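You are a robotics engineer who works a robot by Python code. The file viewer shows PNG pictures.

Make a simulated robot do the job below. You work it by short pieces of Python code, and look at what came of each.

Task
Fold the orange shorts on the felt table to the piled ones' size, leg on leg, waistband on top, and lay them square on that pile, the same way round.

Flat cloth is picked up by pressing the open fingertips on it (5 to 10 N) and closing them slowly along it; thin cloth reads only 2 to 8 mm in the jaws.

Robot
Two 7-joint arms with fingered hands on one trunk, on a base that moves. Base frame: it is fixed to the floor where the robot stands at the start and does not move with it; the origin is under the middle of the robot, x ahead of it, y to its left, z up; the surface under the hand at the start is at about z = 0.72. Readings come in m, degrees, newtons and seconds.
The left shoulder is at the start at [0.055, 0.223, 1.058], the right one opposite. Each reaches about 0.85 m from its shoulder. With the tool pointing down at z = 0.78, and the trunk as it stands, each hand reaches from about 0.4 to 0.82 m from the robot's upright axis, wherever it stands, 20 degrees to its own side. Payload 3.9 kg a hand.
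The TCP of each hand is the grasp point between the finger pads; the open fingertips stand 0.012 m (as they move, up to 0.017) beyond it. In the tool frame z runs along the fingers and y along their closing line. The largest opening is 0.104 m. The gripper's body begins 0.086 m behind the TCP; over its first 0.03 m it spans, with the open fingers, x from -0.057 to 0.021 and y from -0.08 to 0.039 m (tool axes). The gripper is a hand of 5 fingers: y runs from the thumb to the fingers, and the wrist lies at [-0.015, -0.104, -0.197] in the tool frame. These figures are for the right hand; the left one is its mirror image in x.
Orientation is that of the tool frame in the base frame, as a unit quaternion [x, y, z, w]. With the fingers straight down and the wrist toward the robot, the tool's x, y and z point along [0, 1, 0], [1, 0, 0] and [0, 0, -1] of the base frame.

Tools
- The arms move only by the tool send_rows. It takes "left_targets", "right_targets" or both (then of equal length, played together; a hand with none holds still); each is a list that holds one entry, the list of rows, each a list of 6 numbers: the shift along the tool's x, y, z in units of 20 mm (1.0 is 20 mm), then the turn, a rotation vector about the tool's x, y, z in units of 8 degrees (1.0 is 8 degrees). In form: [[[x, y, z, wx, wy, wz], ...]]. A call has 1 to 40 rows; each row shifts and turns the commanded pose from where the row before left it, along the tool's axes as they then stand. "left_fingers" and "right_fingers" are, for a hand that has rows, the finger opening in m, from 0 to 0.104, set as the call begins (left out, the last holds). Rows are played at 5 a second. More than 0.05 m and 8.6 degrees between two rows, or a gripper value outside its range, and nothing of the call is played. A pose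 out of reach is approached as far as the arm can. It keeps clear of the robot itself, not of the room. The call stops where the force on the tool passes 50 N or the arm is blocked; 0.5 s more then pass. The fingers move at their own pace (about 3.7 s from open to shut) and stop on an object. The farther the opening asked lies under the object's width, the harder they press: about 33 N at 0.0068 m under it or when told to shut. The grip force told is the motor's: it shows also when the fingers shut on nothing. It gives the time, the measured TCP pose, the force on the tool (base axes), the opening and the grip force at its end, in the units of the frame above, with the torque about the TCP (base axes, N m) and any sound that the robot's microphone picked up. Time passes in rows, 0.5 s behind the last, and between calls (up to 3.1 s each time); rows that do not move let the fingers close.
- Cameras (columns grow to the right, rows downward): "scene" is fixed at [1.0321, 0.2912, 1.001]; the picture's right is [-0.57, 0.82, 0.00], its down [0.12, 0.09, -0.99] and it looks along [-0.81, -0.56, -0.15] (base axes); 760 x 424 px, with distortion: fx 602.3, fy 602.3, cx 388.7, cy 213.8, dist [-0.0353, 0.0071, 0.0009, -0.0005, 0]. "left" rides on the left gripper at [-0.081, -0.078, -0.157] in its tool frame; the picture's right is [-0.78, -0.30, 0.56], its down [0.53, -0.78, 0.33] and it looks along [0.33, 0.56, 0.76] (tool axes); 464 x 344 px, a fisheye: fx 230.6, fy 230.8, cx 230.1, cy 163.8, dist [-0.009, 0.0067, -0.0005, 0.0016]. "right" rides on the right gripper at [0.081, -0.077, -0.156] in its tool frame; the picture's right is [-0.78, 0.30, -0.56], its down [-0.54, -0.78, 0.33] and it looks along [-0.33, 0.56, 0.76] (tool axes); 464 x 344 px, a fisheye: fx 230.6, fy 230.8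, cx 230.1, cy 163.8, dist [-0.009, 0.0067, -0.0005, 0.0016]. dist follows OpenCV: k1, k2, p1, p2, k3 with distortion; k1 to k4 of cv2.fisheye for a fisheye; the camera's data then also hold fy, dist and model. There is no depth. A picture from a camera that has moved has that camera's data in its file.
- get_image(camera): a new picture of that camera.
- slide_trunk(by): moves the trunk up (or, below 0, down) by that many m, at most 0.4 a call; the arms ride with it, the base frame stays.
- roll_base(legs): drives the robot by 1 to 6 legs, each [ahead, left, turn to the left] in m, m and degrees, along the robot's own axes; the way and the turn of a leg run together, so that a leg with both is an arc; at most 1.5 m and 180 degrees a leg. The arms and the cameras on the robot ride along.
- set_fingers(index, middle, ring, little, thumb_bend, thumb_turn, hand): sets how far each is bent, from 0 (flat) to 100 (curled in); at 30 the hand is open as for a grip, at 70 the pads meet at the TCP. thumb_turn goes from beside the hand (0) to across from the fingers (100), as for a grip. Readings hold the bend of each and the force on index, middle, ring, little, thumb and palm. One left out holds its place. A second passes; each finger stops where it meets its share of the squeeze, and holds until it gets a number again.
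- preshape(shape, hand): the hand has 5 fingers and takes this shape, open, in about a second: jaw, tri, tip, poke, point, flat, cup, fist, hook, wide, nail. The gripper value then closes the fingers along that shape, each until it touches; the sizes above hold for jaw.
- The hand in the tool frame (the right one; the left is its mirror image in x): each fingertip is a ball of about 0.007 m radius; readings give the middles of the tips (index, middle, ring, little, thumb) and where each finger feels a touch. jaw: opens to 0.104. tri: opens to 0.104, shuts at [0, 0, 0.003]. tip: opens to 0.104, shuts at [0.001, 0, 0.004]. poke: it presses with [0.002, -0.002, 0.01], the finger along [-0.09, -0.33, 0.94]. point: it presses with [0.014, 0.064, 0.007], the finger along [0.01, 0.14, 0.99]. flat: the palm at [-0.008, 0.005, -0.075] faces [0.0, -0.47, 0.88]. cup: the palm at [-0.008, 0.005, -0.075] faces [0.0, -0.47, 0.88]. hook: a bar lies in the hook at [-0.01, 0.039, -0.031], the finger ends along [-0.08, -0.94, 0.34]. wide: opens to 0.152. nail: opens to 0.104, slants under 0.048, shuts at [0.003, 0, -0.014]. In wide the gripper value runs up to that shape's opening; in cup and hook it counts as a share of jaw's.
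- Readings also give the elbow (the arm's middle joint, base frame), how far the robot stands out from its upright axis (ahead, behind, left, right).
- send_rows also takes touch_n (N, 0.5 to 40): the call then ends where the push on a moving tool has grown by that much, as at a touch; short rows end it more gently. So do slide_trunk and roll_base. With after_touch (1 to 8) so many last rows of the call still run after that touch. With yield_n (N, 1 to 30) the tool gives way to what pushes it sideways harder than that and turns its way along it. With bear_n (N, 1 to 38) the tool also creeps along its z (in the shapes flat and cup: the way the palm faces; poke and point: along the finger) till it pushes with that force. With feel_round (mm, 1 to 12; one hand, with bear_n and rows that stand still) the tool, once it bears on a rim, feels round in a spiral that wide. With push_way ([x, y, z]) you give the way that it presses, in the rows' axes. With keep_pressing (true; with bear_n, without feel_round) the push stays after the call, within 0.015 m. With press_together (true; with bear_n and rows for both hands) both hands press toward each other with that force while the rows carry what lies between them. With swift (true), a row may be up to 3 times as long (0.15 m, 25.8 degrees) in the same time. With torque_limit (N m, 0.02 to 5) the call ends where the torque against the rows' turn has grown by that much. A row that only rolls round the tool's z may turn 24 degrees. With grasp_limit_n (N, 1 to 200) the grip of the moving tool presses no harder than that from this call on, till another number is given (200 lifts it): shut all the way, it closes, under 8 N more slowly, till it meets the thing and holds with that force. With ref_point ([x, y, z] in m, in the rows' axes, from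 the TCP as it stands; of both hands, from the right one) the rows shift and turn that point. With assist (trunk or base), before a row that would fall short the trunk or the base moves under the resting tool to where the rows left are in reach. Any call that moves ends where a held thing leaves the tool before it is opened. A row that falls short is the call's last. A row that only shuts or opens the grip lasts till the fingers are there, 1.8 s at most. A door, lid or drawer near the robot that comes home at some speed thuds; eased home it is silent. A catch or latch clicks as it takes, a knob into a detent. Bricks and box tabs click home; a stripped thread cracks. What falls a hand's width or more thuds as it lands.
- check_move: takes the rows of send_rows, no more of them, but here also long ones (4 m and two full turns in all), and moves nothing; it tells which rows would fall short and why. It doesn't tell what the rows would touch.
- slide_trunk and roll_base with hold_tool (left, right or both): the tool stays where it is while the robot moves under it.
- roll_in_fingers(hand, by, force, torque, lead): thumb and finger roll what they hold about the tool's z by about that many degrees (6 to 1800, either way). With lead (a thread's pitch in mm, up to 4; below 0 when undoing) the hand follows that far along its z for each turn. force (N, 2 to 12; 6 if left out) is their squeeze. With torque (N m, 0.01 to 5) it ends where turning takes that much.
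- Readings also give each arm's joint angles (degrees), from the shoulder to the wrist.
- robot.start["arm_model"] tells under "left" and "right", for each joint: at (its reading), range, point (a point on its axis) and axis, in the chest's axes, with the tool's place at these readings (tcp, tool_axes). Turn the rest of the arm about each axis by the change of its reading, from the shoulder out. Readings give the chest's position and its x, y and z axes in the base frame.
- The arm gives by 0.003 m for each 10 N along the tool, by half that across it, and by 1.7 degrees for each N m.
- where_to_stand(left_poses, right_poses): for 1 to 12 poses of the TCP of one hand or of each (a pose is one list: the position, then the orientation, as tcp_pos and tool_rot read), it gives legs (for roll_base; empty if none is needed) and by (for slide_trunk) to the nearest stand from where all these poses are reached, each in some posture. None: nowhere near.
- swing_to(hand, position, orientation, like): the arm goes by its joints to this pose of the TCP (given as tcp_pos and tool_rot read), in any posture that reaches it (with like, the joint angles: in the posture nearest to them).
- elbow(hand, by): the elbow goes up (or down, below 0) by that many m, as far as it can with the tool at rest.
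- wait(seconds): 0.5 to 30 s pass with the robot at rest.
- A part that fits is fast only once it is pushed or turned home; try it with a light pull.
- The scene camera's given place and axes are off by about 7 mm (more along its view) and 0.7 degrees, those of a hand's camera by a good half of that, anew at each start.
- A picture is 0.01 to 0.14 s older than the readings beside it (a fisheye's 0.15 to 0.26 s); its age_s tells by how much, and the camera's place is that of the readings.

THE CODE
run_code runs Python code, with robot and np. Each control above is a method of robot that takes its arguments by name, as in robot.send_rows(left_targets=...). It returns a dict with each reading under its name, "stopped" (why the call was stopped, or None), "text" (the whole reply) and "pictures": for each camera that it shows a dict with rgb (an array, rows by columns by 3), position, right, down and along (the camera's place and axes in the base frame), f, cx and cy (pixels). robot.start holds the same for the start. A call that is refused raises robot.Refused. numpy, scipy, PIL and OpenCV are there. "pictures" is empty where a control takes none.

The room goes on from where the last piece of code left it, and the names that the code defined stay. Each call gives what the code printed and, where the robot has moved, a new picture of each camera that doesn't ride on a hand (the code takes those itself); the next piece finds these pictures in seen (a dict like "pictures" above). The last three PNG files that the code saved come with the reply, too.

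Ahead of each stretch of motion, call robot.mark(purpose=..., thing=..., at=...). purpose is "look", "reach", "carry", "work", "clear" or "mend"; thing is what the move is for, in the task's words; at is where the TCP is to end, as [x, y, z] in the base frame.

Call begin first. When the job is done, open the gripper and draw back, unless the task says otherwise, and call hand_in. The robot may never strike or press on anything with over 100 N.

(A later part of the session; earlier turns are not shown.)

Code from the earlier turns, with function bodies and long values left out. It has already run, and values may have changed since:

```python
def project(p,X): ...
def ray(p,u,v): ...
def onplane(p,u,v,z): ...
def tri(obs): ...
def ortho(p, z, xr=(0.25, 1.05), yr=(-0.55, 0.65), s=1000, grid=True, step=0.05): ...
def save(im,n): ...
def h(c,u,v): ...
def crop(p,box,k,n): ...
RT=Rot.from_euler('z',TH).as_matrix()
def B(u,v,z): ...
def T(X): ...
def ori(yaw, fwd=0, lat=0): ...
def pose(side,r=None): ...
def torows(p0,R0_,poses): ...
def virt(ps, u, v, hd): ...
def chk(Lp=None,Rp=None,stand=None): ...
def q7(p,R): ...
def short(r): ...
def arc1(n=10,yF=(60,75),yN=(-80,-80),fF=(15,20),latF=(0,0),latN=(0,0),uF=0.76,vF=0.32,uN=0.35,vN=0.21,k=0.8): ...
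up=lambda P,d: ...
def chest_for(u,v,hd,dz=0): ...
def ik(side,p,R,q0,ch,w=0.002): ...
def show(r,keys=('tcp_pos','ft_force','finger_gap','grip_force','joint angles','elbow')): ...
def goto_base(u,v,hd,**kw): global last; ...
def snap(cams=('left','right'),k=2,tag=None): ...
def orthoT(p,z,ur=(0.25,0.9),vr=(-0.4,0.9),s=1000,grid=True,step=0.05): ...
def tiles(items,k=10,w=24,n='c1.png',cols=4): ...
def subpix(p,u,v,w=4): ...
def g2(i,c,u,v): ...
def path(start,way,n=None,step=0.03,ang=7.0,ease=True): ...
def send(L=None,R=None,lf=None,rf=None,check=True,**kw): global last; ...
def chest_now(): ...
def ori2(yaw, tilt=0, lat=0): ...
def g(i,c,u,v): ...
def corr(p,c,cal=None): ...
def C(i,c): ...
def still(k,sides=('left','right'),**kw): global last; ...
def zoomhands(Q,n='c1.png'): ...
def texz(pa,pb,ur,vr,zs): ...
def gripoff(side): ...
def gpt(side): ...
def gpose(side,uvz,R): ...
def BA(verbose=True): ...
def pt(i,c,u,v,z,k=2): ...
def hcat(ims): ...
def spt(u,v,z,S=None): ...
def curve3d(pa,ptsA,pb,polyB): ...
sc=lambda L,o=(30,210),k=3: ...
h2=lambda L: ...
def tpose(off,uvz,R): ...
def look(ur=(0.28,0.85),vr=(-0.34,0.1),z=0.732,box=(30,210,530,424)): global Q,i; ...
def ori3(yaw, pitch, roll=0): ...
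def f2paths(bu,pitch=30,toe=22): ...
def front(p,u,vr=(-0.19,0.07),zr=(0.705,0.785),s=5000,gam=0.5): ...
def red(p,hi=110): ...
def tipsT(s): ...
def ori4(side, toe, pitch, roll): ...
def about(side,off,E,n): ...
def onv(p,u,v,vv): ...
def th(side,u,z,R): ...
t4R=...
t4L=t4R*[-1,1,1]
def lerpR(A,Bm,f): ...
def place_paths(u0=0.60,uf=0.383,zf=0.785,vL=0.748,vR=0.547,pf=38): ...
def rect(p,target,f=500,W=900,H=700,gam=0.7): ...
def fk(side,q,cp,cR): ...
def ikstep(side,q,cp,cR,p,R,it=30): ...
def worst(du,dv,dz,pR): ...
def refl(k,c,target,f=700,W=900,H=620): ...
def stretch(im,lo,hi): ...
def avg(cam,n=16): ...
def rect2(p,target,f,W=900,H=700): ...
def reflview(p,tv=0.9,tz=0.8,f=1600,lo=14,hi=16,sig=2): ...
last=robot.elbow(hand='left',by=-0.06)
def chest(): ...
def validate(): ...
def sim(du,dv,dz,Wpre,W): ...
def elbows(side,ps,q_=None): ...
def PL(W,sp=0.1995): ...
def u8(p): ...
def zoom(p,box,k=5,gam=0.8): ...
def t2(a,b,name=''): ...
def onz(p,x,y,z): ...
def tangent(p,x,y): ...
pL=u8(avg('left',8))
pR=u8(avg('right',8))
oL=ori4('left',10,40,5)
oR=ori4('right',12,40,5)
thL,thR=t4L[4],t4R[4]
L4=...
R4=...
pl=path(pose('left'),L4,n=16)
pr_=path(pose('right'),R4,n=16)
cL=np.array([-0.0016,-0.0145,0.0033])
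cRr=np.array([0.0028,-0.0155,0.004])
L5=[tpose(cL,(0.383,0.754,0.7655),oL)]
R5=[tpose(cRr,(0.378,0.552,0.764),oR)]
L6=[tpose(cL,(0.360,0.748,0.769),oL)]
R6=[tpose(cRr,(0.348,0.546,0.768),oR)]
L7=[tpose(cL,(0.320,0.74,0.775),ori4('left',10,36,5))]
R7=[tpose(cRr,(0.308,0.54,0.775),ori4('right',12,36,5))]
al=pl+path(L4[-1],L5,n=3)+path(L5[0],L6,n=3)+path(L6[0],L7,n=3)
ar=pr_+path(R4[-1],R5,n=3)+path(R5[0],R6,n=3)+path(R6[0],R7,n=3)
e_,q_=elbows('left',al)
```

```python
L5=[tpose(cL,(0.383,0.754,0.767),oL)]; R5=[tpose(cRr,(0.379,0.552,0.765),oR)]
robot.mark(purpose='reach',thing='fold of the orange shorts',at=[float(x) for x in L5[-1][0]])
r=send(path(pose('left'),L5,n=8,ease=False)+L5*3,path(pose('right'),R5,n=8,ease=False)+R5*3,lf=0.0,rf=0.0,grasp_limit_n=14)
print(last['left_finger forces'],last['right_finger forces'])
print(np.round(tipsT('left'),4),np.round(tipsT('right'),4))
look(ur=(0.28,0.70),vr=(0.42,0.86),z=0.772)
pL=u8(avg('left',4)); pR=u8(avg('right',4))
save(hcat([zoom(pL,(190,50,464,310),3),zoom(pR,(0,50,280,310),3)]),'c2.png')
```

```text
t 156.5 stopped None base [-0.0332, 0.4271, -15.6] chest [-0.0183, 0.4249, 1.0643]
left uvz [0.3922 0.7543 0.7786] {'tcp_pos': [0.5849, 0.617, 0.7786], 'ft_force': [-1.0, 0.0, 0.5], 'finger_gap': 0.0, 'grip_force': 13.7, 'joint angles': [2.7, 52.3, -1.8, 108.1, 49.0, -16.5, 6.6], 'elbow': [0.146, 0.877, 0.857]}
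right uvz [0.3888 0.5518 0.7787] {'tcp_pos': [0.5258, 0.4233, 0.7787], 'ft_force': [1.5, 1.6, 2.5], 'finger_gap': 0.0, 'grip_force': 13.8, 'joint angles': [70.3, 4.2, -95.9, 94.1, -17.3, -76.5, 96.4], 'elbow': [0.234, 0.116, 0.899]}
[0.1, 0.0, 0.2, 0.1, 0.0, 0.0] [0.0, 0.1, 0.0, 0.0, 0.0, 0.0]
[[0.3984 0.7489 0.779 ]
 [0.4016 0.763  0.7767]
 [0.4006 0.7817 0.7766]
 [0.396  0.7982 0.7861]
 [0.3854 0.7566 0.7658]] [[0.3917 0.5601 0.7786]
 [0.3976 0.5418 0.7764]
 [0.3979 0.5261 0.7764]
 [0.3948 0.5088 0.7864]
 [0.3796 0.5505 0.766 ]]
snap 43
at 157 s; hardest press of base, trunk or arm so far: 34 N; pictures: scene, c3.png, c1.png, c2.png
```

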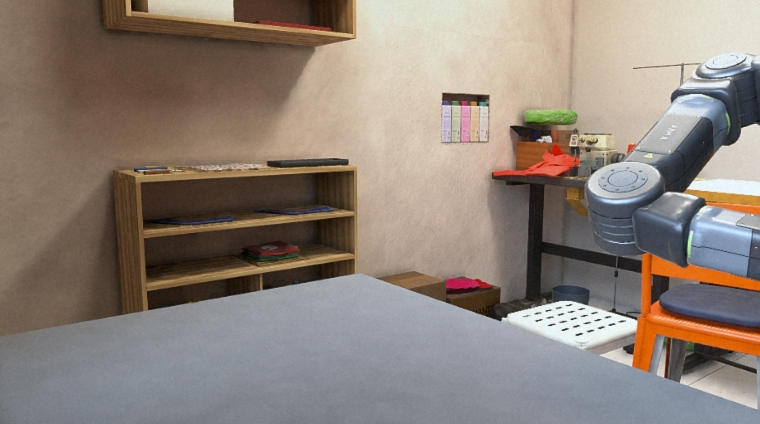

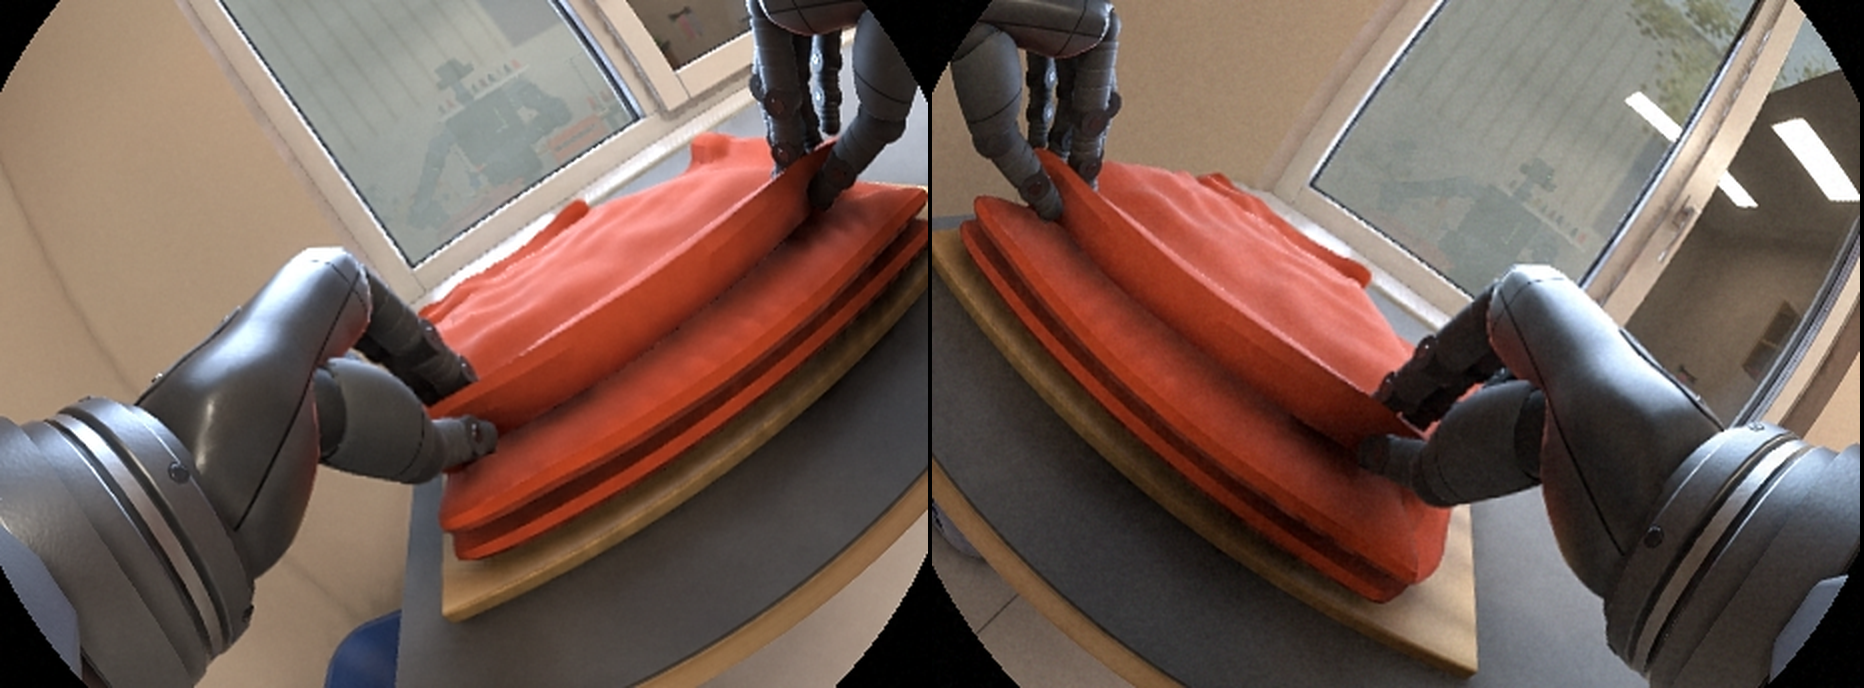

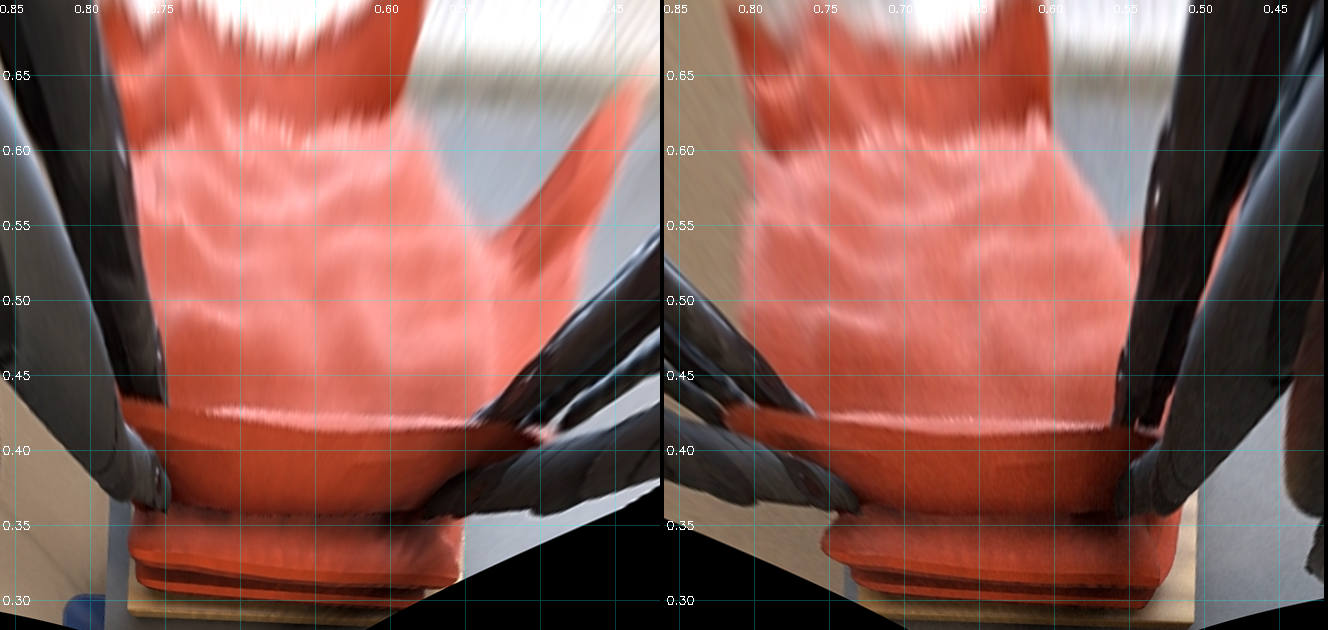

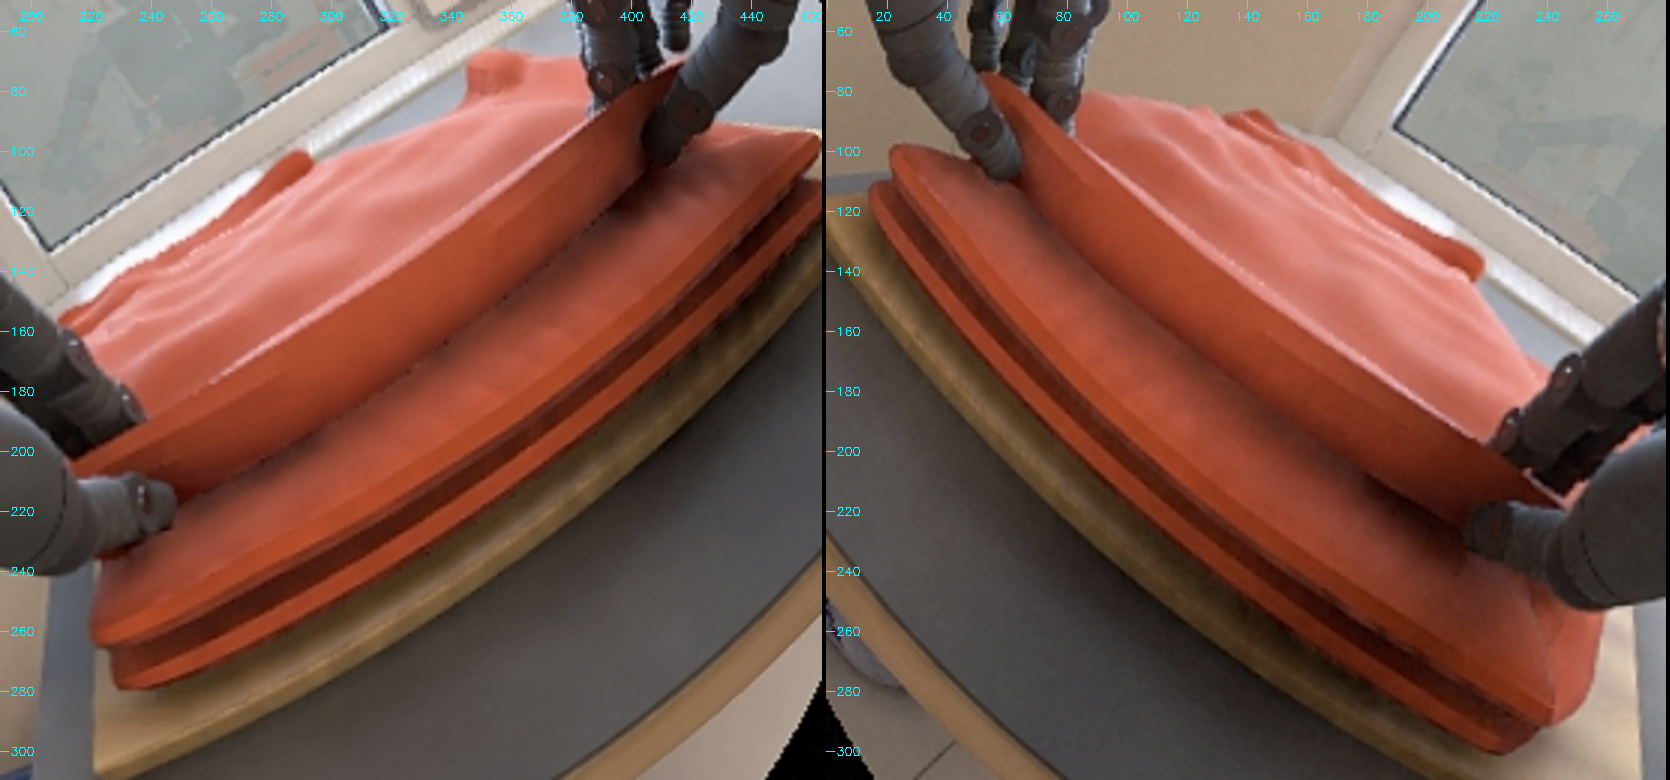

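```python
gl,gr=gpt('left'),gpt('right'); print(gl,gr)
L6=[gpose('left',gl+[-0.003,0,0.008],oL),gpose('left',gl+[-0.021,-0.006,0.010],ori4('left',10,43,5))]
R6=[gpose('right',gr+[-0.004,0,0.008],oR),gpose('right',gr+[-0.027,-0.006,0.010],ori4('right',12,43,5))]
pl=path(pose('left'),L6,n=8,step=0.01); pr_=path(pose('right'),R6,n=8,step=0.01)
print(elbows('left',pl)[0][-1])
robot.mark(purpose='work',thing='orange shorts, drawn square with the pile',at=[float(x) for x in L6[-1][0]])
r=send(pl,pr_)
print(gpt('left'),gpt('right'))
look(ur=(0.28,0.70),vr=(0.42,0.86),z=0.772)
pL=u8(avg('left',4)); pR=u8(avg('right',4))
save(hcat([zoom(pL,(190,50,464,310),3),zoom(pR,(0,50,280,310),3)]),'c2.png')
```

```text
[0.39045655 0.75583418 0.77267538] [0.38429971 0.55409326 0.77040168]
[-0.126  0.879  0.849  0.   ]
t 158.8 stopped None base [-0.0332, 0.4271, -15.6] chest [-0.018, 0.4249, 1.0643]
left uvz [0.3714 0.7484 0.7888] {'tcp_pos': [0.5633, 0.617, 0.7888], 'ft_force': [0.1, 0.3, -0.5], 'finger_gap': 0.0, 'grip_force': 14.0, 'joint angles': [-4.0, 50.0, 3.8, 112.9, 46.3, -14.6, 6.9], 'elbow': [0.12, 0.877, 0.85]}
right uvz [0.3622 0.5453 0.7878] {'tcp_pos': [0.4985, 0.4243, 0.7878], 'ft_force': [3.3, 1.6, 0.9], 'finger_gap': 0.0, 'grip_force': 14.1, 'joint angles': [69.4, 5.7, -98.0, 100.2, -21.9, -81.2, 96.9], 'elbow': [0.228, 0.109, 0.894]}
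[0.37000901 0.74981717 0.78277726] [0.35818894 0.54756752 0.77930576]
snap 44
at 159 s; hardest press of base, trunk or arm so far: 34 N; pictures: scene, c3.png, c1.png, c2.png
```

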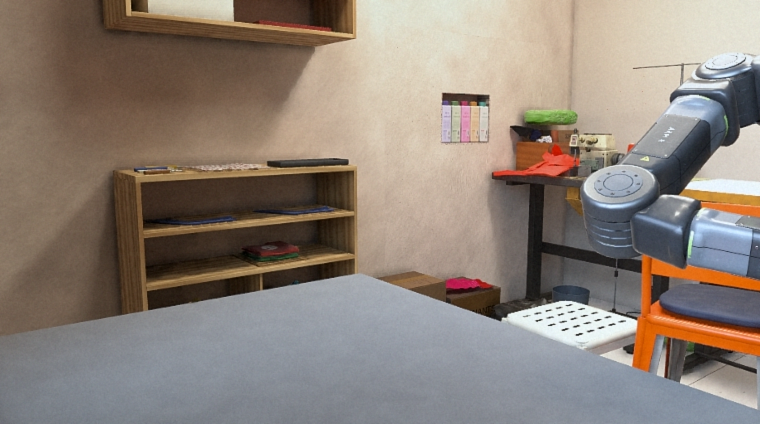

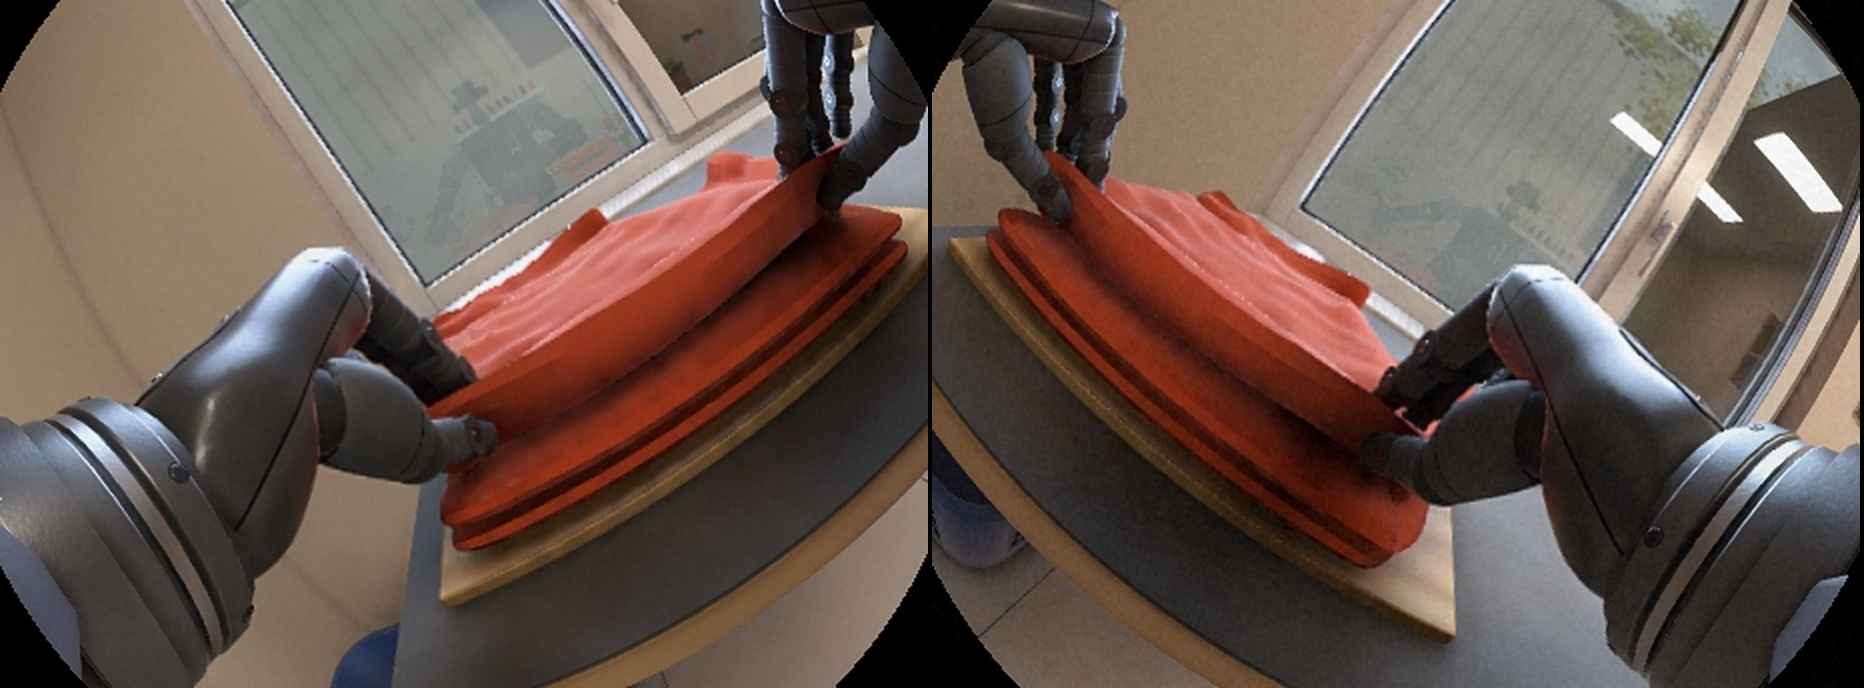

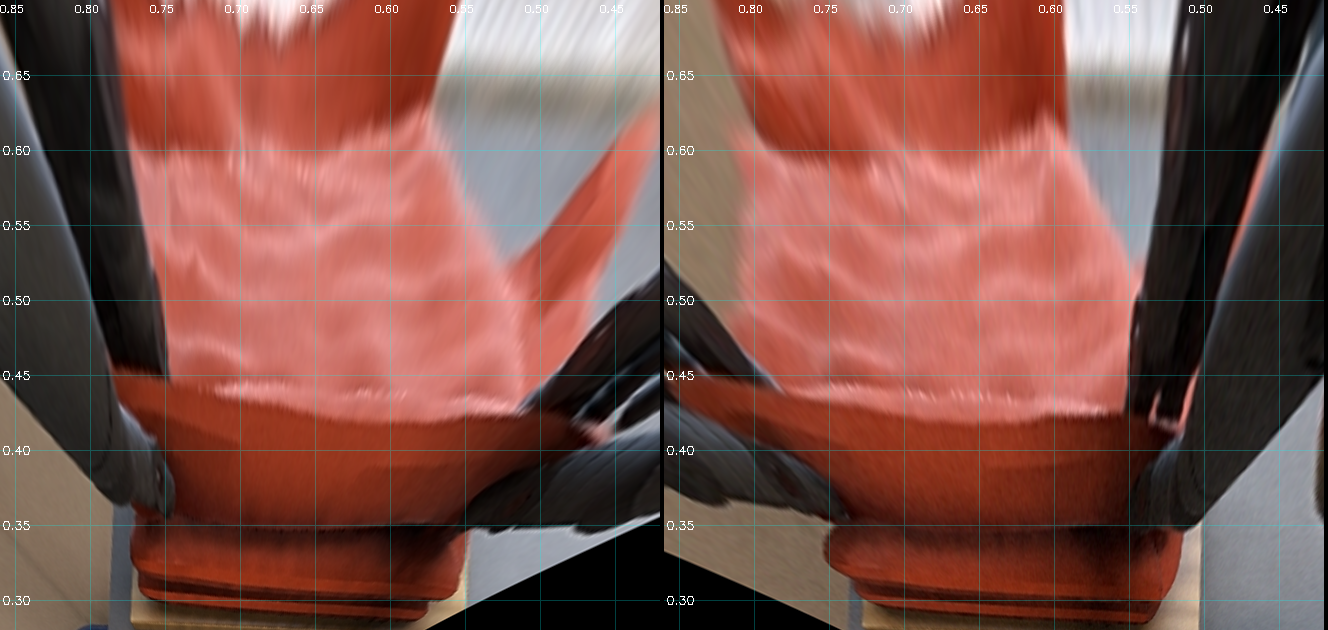

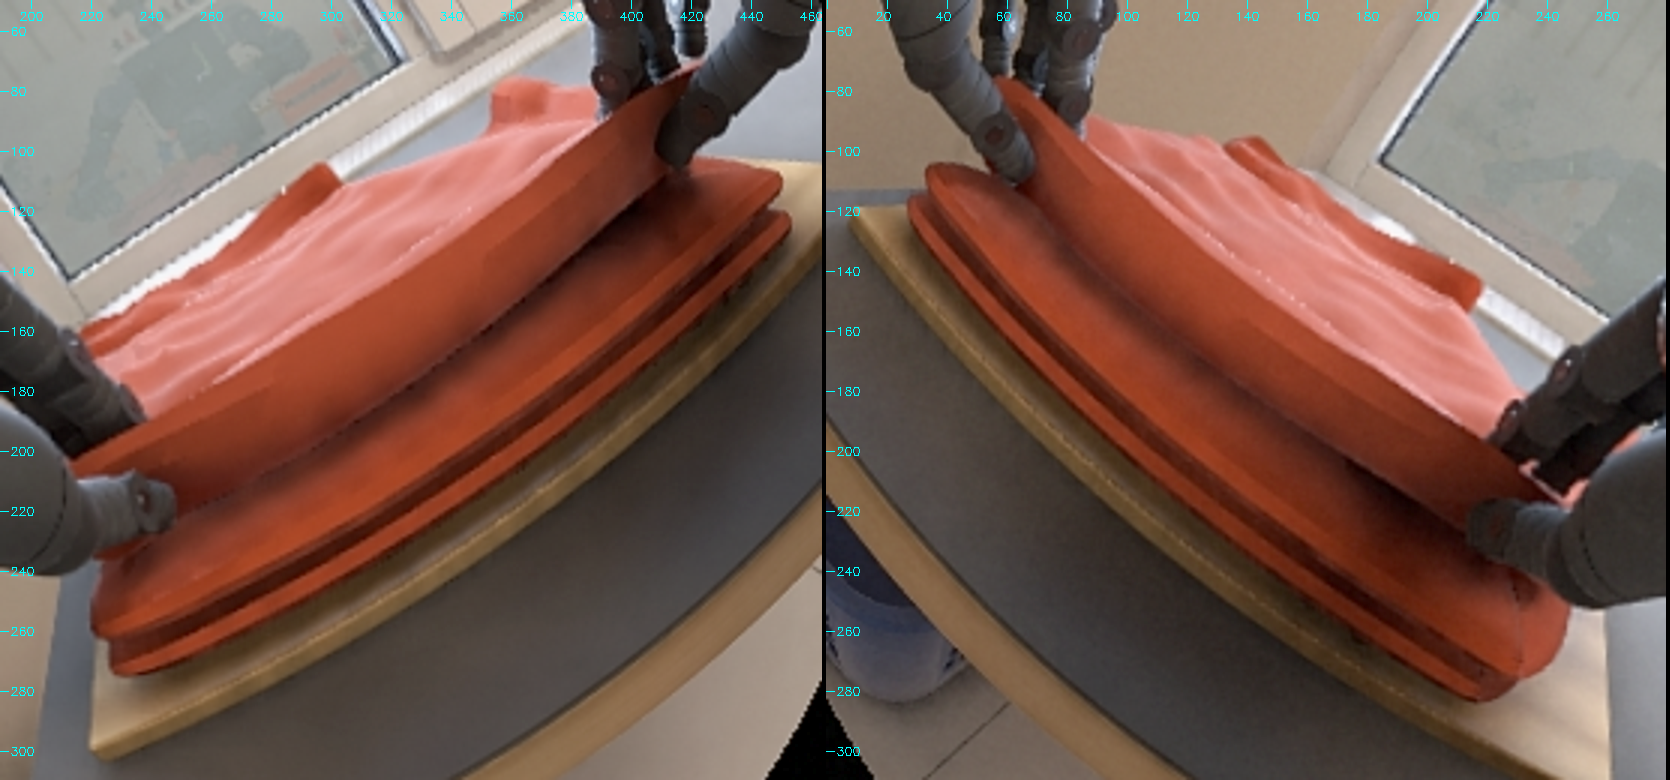

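```python
t2((298,104),(217,142),'waist right tip')
t2((303,110),(212,152),'waist right base')
t2((222,259),(34,108),'pile top near-left  (was .3527 .7843 .7526)')
t2((229,273),(28,119),'pile lower near-left (was .3529 .7883 .738)')
t2((222,302),(8,121),'board near-left (was .3353 .8045)')
t2((453,124),(215,283),'pile lower near-right (was .3392 .5166)')
t2((450,110),(230,276),'pile top near-right')
t2((360,76),(272,193),'hem?')
```

```text
waist right tip [0.5658 0.5966 0.8011] [array([-0.3, -0.4]), array([-0.3,  0.4])]
waist right base [0.5657 0.5943 0.7847] [array([0.7, 1. ]), array([ 0.6, -1. ])]
pile top near-left  (was .3527 .7843 .7526) [0.3563 0.784  0.7529] [array([0.8, 1.4]), array([ 0.8, -1. ])]
pile lower near-left (was .3529 .7883 .738) [0.3558 0.7881 0.7362] [array([0.6, 1. ]), array([ 0.6, -0.7])]
board near-left (was .3353 .8045) [0.3372 0.8051 0.7244] [array([-0., -0.]), array([-0.,  0.])]
pile lower near-right (was .3392 .5166) [0.3338 0.5214 0.7339] [array([0.2, 0.2]), array([ 0.2, -0.3])]
pile top near-right [0.3389 0.5136 0.7452] [array([0.2, 0.3]), array([ 0.2, -0.4])]
hem? [0.5397 0.4736 0.7865] [array([-0.2, -0.3]), array([-0.2,  0.3])]
at 159 s; hardest press of base, trunk or arm so far: 34 N; pictures: none, as the robot has not moved
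```

```python
gl,gr=gpt('left'),gpt('right')
L2=[gpose('left',gl+[-0.018,0,0.002],ori4('left',10,41,5)),gpose('left',gl+[-0.040,0,0.003],ori4('left',10,38,5))]
R2=[gpose('right',gr+[-0.018,0,0.004],ori4('right',12,41,5)),gpose('right',gr+[-0.040,0,0.005],ori4('right',12,38,5))]
pl=[pose('left')]*5+path(pose('left'),L2,n=7); pr_=[pose('right')]*5+path(pose('right'),R2,n=7)
e_,q_=elbows('left',pl); print(e_[-1],np.round(q_))
if e_[:,1].max()<0.905:
    robot.mark(purpose='clear',thing='fold of the orange shorts',at=[float(x) for x in L2[-1][0]])
    r=send(pl,pr_,lf=0.032,rf=0.032)
    print([k_ for k_ in last if 'leant' in k_ or 'blocked' in k_], T(np.array(last['left_elbow'])))
    look(ur=(0.28,0.70),vr=(0.42,0.86),z=0.772)
    pL=u8(avg('left',4)); pR=u8(avg('right',4))
    save(hcat([zoom(pL,(190,50,464,310),3),zoom(pR,(0,50,280,310),3)]),'c2.png')
```

```text
[-0.156  0.884  0.861  0.   ] [-13.  51.  12. 120.  46. -21.  10.]
t 162.2 stopped None base [-0.0332, 0.4271, -15.6] chest [-0.0188, 0.425, 1.0651]
left uvz [0.331  0.7488 0.792 ] {'tcp_pos': [0.5246, 0.6286, 0.792], 'ft_force': [0.4, 1.6, -0.5], 'finger_gap': 0.0348, 'grip_force': 0.1, 'joint angles': [-13.4, 50.8, 12.0, 120.3, 46.1, -20.6, 9.6], 'elbow': [0.09, 0.89, 0.863]}
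right uvz [0.3217 0.5447 0.7928] {'tcp_pos': [0.4594, 0.4349, 0.7928], 'ft_force': [1.1, -0.3, 1.0], 'finger_gap': 0.0325, 'grip_force': 0.2, 'joint angles': [68.4, 4.9, -96.8, 106.9, -17.1, -88.1, 93.1], 'elbow': [0.227, 0.114, 0.891]}
[] [-0.15880369  0.88033027  0.863     ]
snap 45
at 162 s; hardest press of base, trunk or arm so far: 34 N; pictures: scene, c3.png, c1.png, c2.png
```

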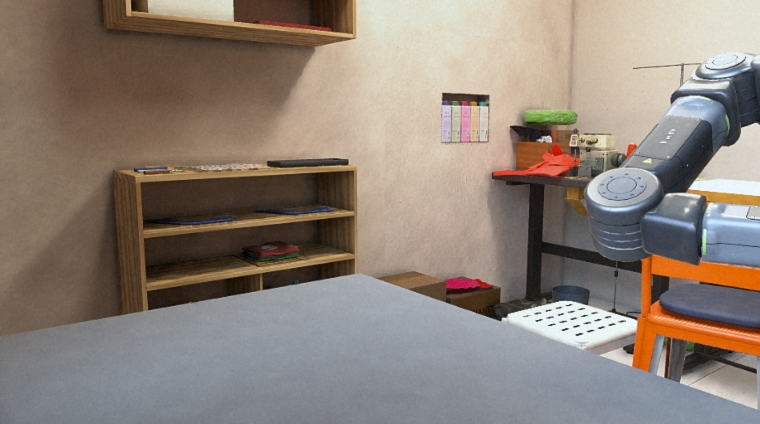

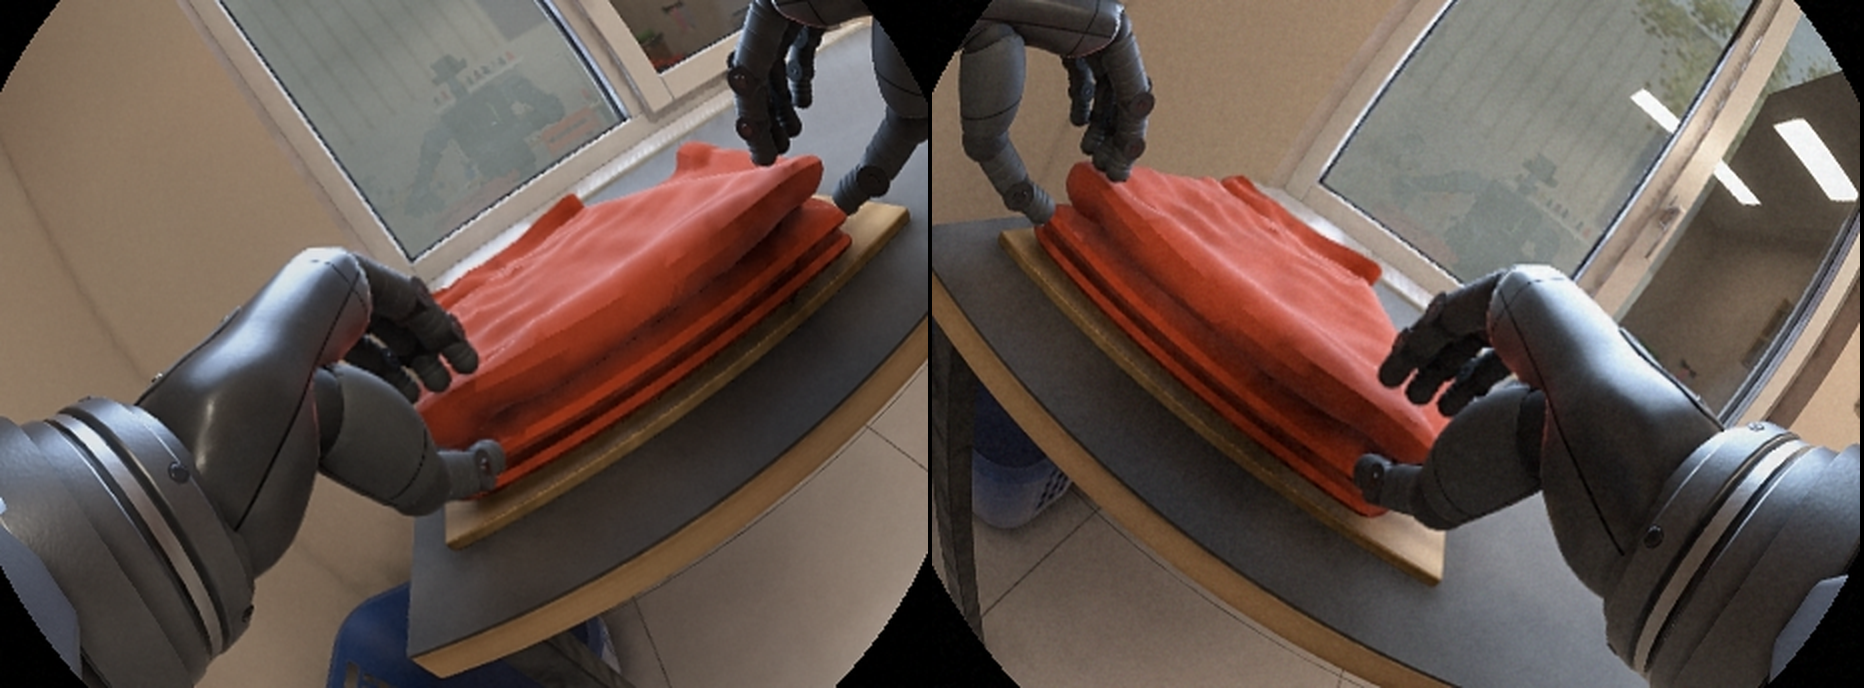

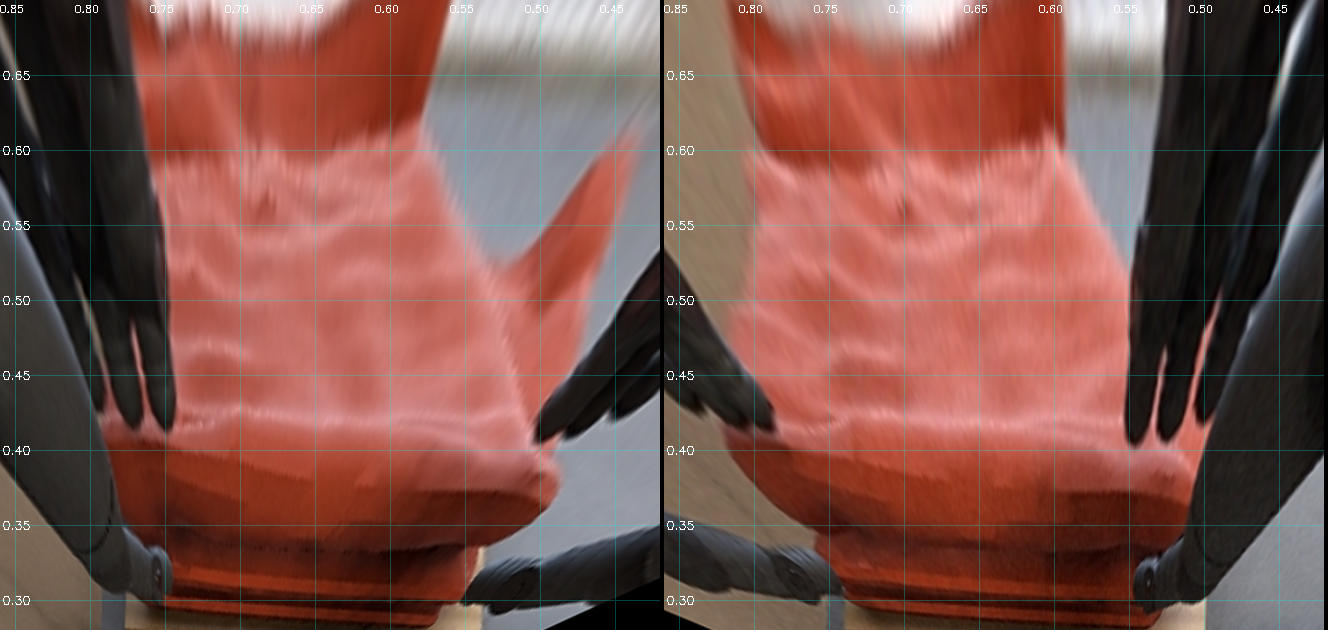

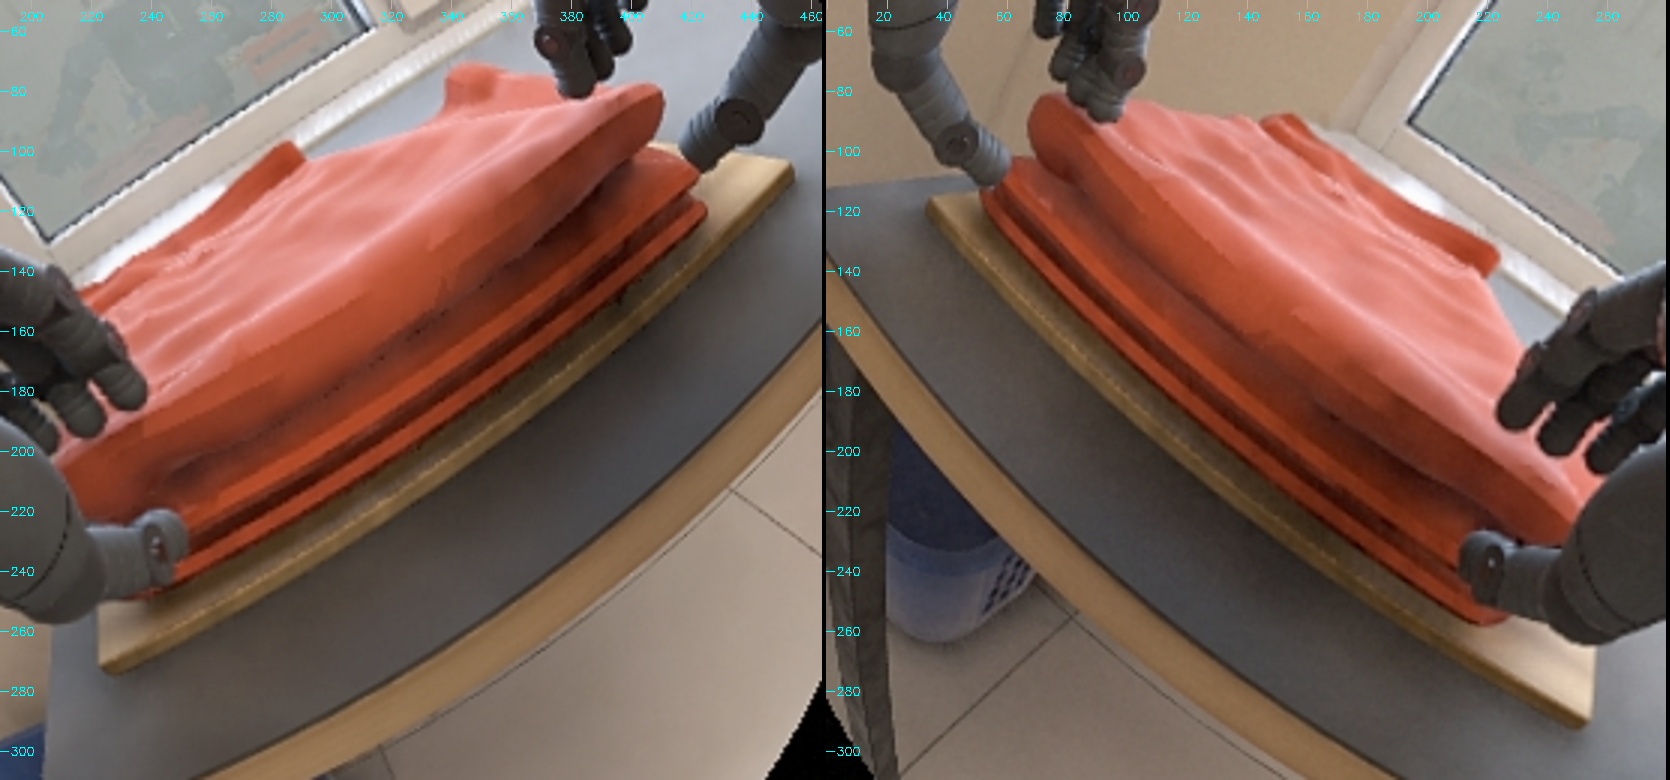

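```python
t2((287,97),(224,134),'waist right tip')
t2((250,206),(83,111),'left notch')
t2((390,110),(213,216),'right notch')
L8=[gpose('left',(0.335,0.738,0.820),ori4('left',8,34,4)),gpose('left',(0.375,0.728,0.865),ori4('left',10,24,4)),gpose('left',(0.435,0.735,0.895),ori4('left',14,12,5))]
R8=[gpose('right',(0.325,0.535,0.820),ori4('right',12,34,5)),gpose('right',(0.368,0.54,0.865),ori4('right',14,24,5)),gpose('right',(0.43,0.56,0.895),ori4('right',16,12,5))]
pl=path(pose('left'),L8,n=11); pr_=path(pose('right'),R8,n=11)
e_,q_=elbows('left',pl); print(e_,np.round(q_))
print(np.round([T(p_+R_@thL) for p_,R_ in pl],3))
if e_[:,1].max()<0.915 and e_[:,3].max()<0.002:
    robot.mark(purpose='reach',thing='waistband of the orange shorts, to smooth it',at=[float(x) for x in L8[-1][0]])
    r=send(pl,pr_,lf=0.066,rf=0.066)
    print([k_ for k_ in last if 'leant' in k_ or 'blocked' in k_], T(np.array(last['left_elbow'])))
    look(ur=(0.28,0.70),vr=(0.42,0.86),z=0.772)
    pL=u8(avg('left',4)); pR=u8(avg('right',4))
    save(hcat([zoom(pL,(190,50,464,344),3),zoom(pR,(0,50,280,344),3)]),'c2.png')
```

```text
waist right tip [0.5753 0.5944 0.7974] [array([-0.1, -0.2]), array([-0.1,  0.2])]
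left notch [0.3574 0.7421 0.7675] [array([-0.2, -0.4]), array([-0.2,  0.3])]
right notch [0.3616 0.5472 0.7578] [array([0.1, 0.2]), array([ 0.1, -0.2])]
[[-0.155  0.88   0.856  0.   ]
 [-0.146  0.876  0.85   0.   ]
 [-0.129  0.877  0.847  0.   ]
 [-0.105  0.887  0.858  0.   ]
 [-0.079  0.896  0.871  0.   ]
 [-0.052  0.901  0.883  0.   ]
 [-0.025  0.901  0.893  0.   ]
 [ 0.002  0.897  0.901  0.   ]
 [ 0.028  0.89   0.908  0.   ]
 [ 0.048  0.883  0.914  0.   ]
 [ 0.058  0.879  0.917  0.   ]] [ 52.  51. -19.  99.  61. -72.   9.]
[[0.311 0.749 0.779]
 [0.312 0.744 0.793]
 [0.316 0.738 0.81 ]
 [0.324 0.734 0.825]
 [0.335 0.731 0.839]
 [0.348 0.73  0.852]
 [0.363 0.73  0.863]
 [0.378 0.732 0.873]
 [0.393 0.735 0.881]
 [0.406 0.737 0.888]
 [0.412 0.739 0.891]]
t 164.9 stopped None base [-0.0332, 0.4271, -15.6] chest [-0.0168, 0.4247, 1.0645]
left uvz [0.4401 0.7322 0.8991] {'tcp_pos': [0.6249, 0.5825, 0.8991], 'ft_force': [-0.1, 0.4, -0.4], 'finger_gap': 0.0631, 'grip_force': 0.2, 'joint angles': [52.4, 51.5, -19.4, 99.1, 61.5, -72.6, 8.9], 'elbow': [0.298, 0.8279, 0.92]}
right uvz [0.4383 0.5594 0.901 ] {'tcp_pos': [0.5755, 0.4169, 0.901], 'ft_force': [0.1, 0.0, 0.2], 'finger_gap': 0.0663, 'grip_force': 0.1, 'joint angles': [86.8, -1.0, -71.9, 80.5, 33.7, -76.9, 62.2], 'elbow': [0.274, 0.135, 0.996]}
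[] [0.05825582 0.87796849 0.92      ]
snap 46
at 165 s; hardest press of base, trunk or arm so far: 34 N; pictures: scene, c3.png, c1.png, c2.png
```

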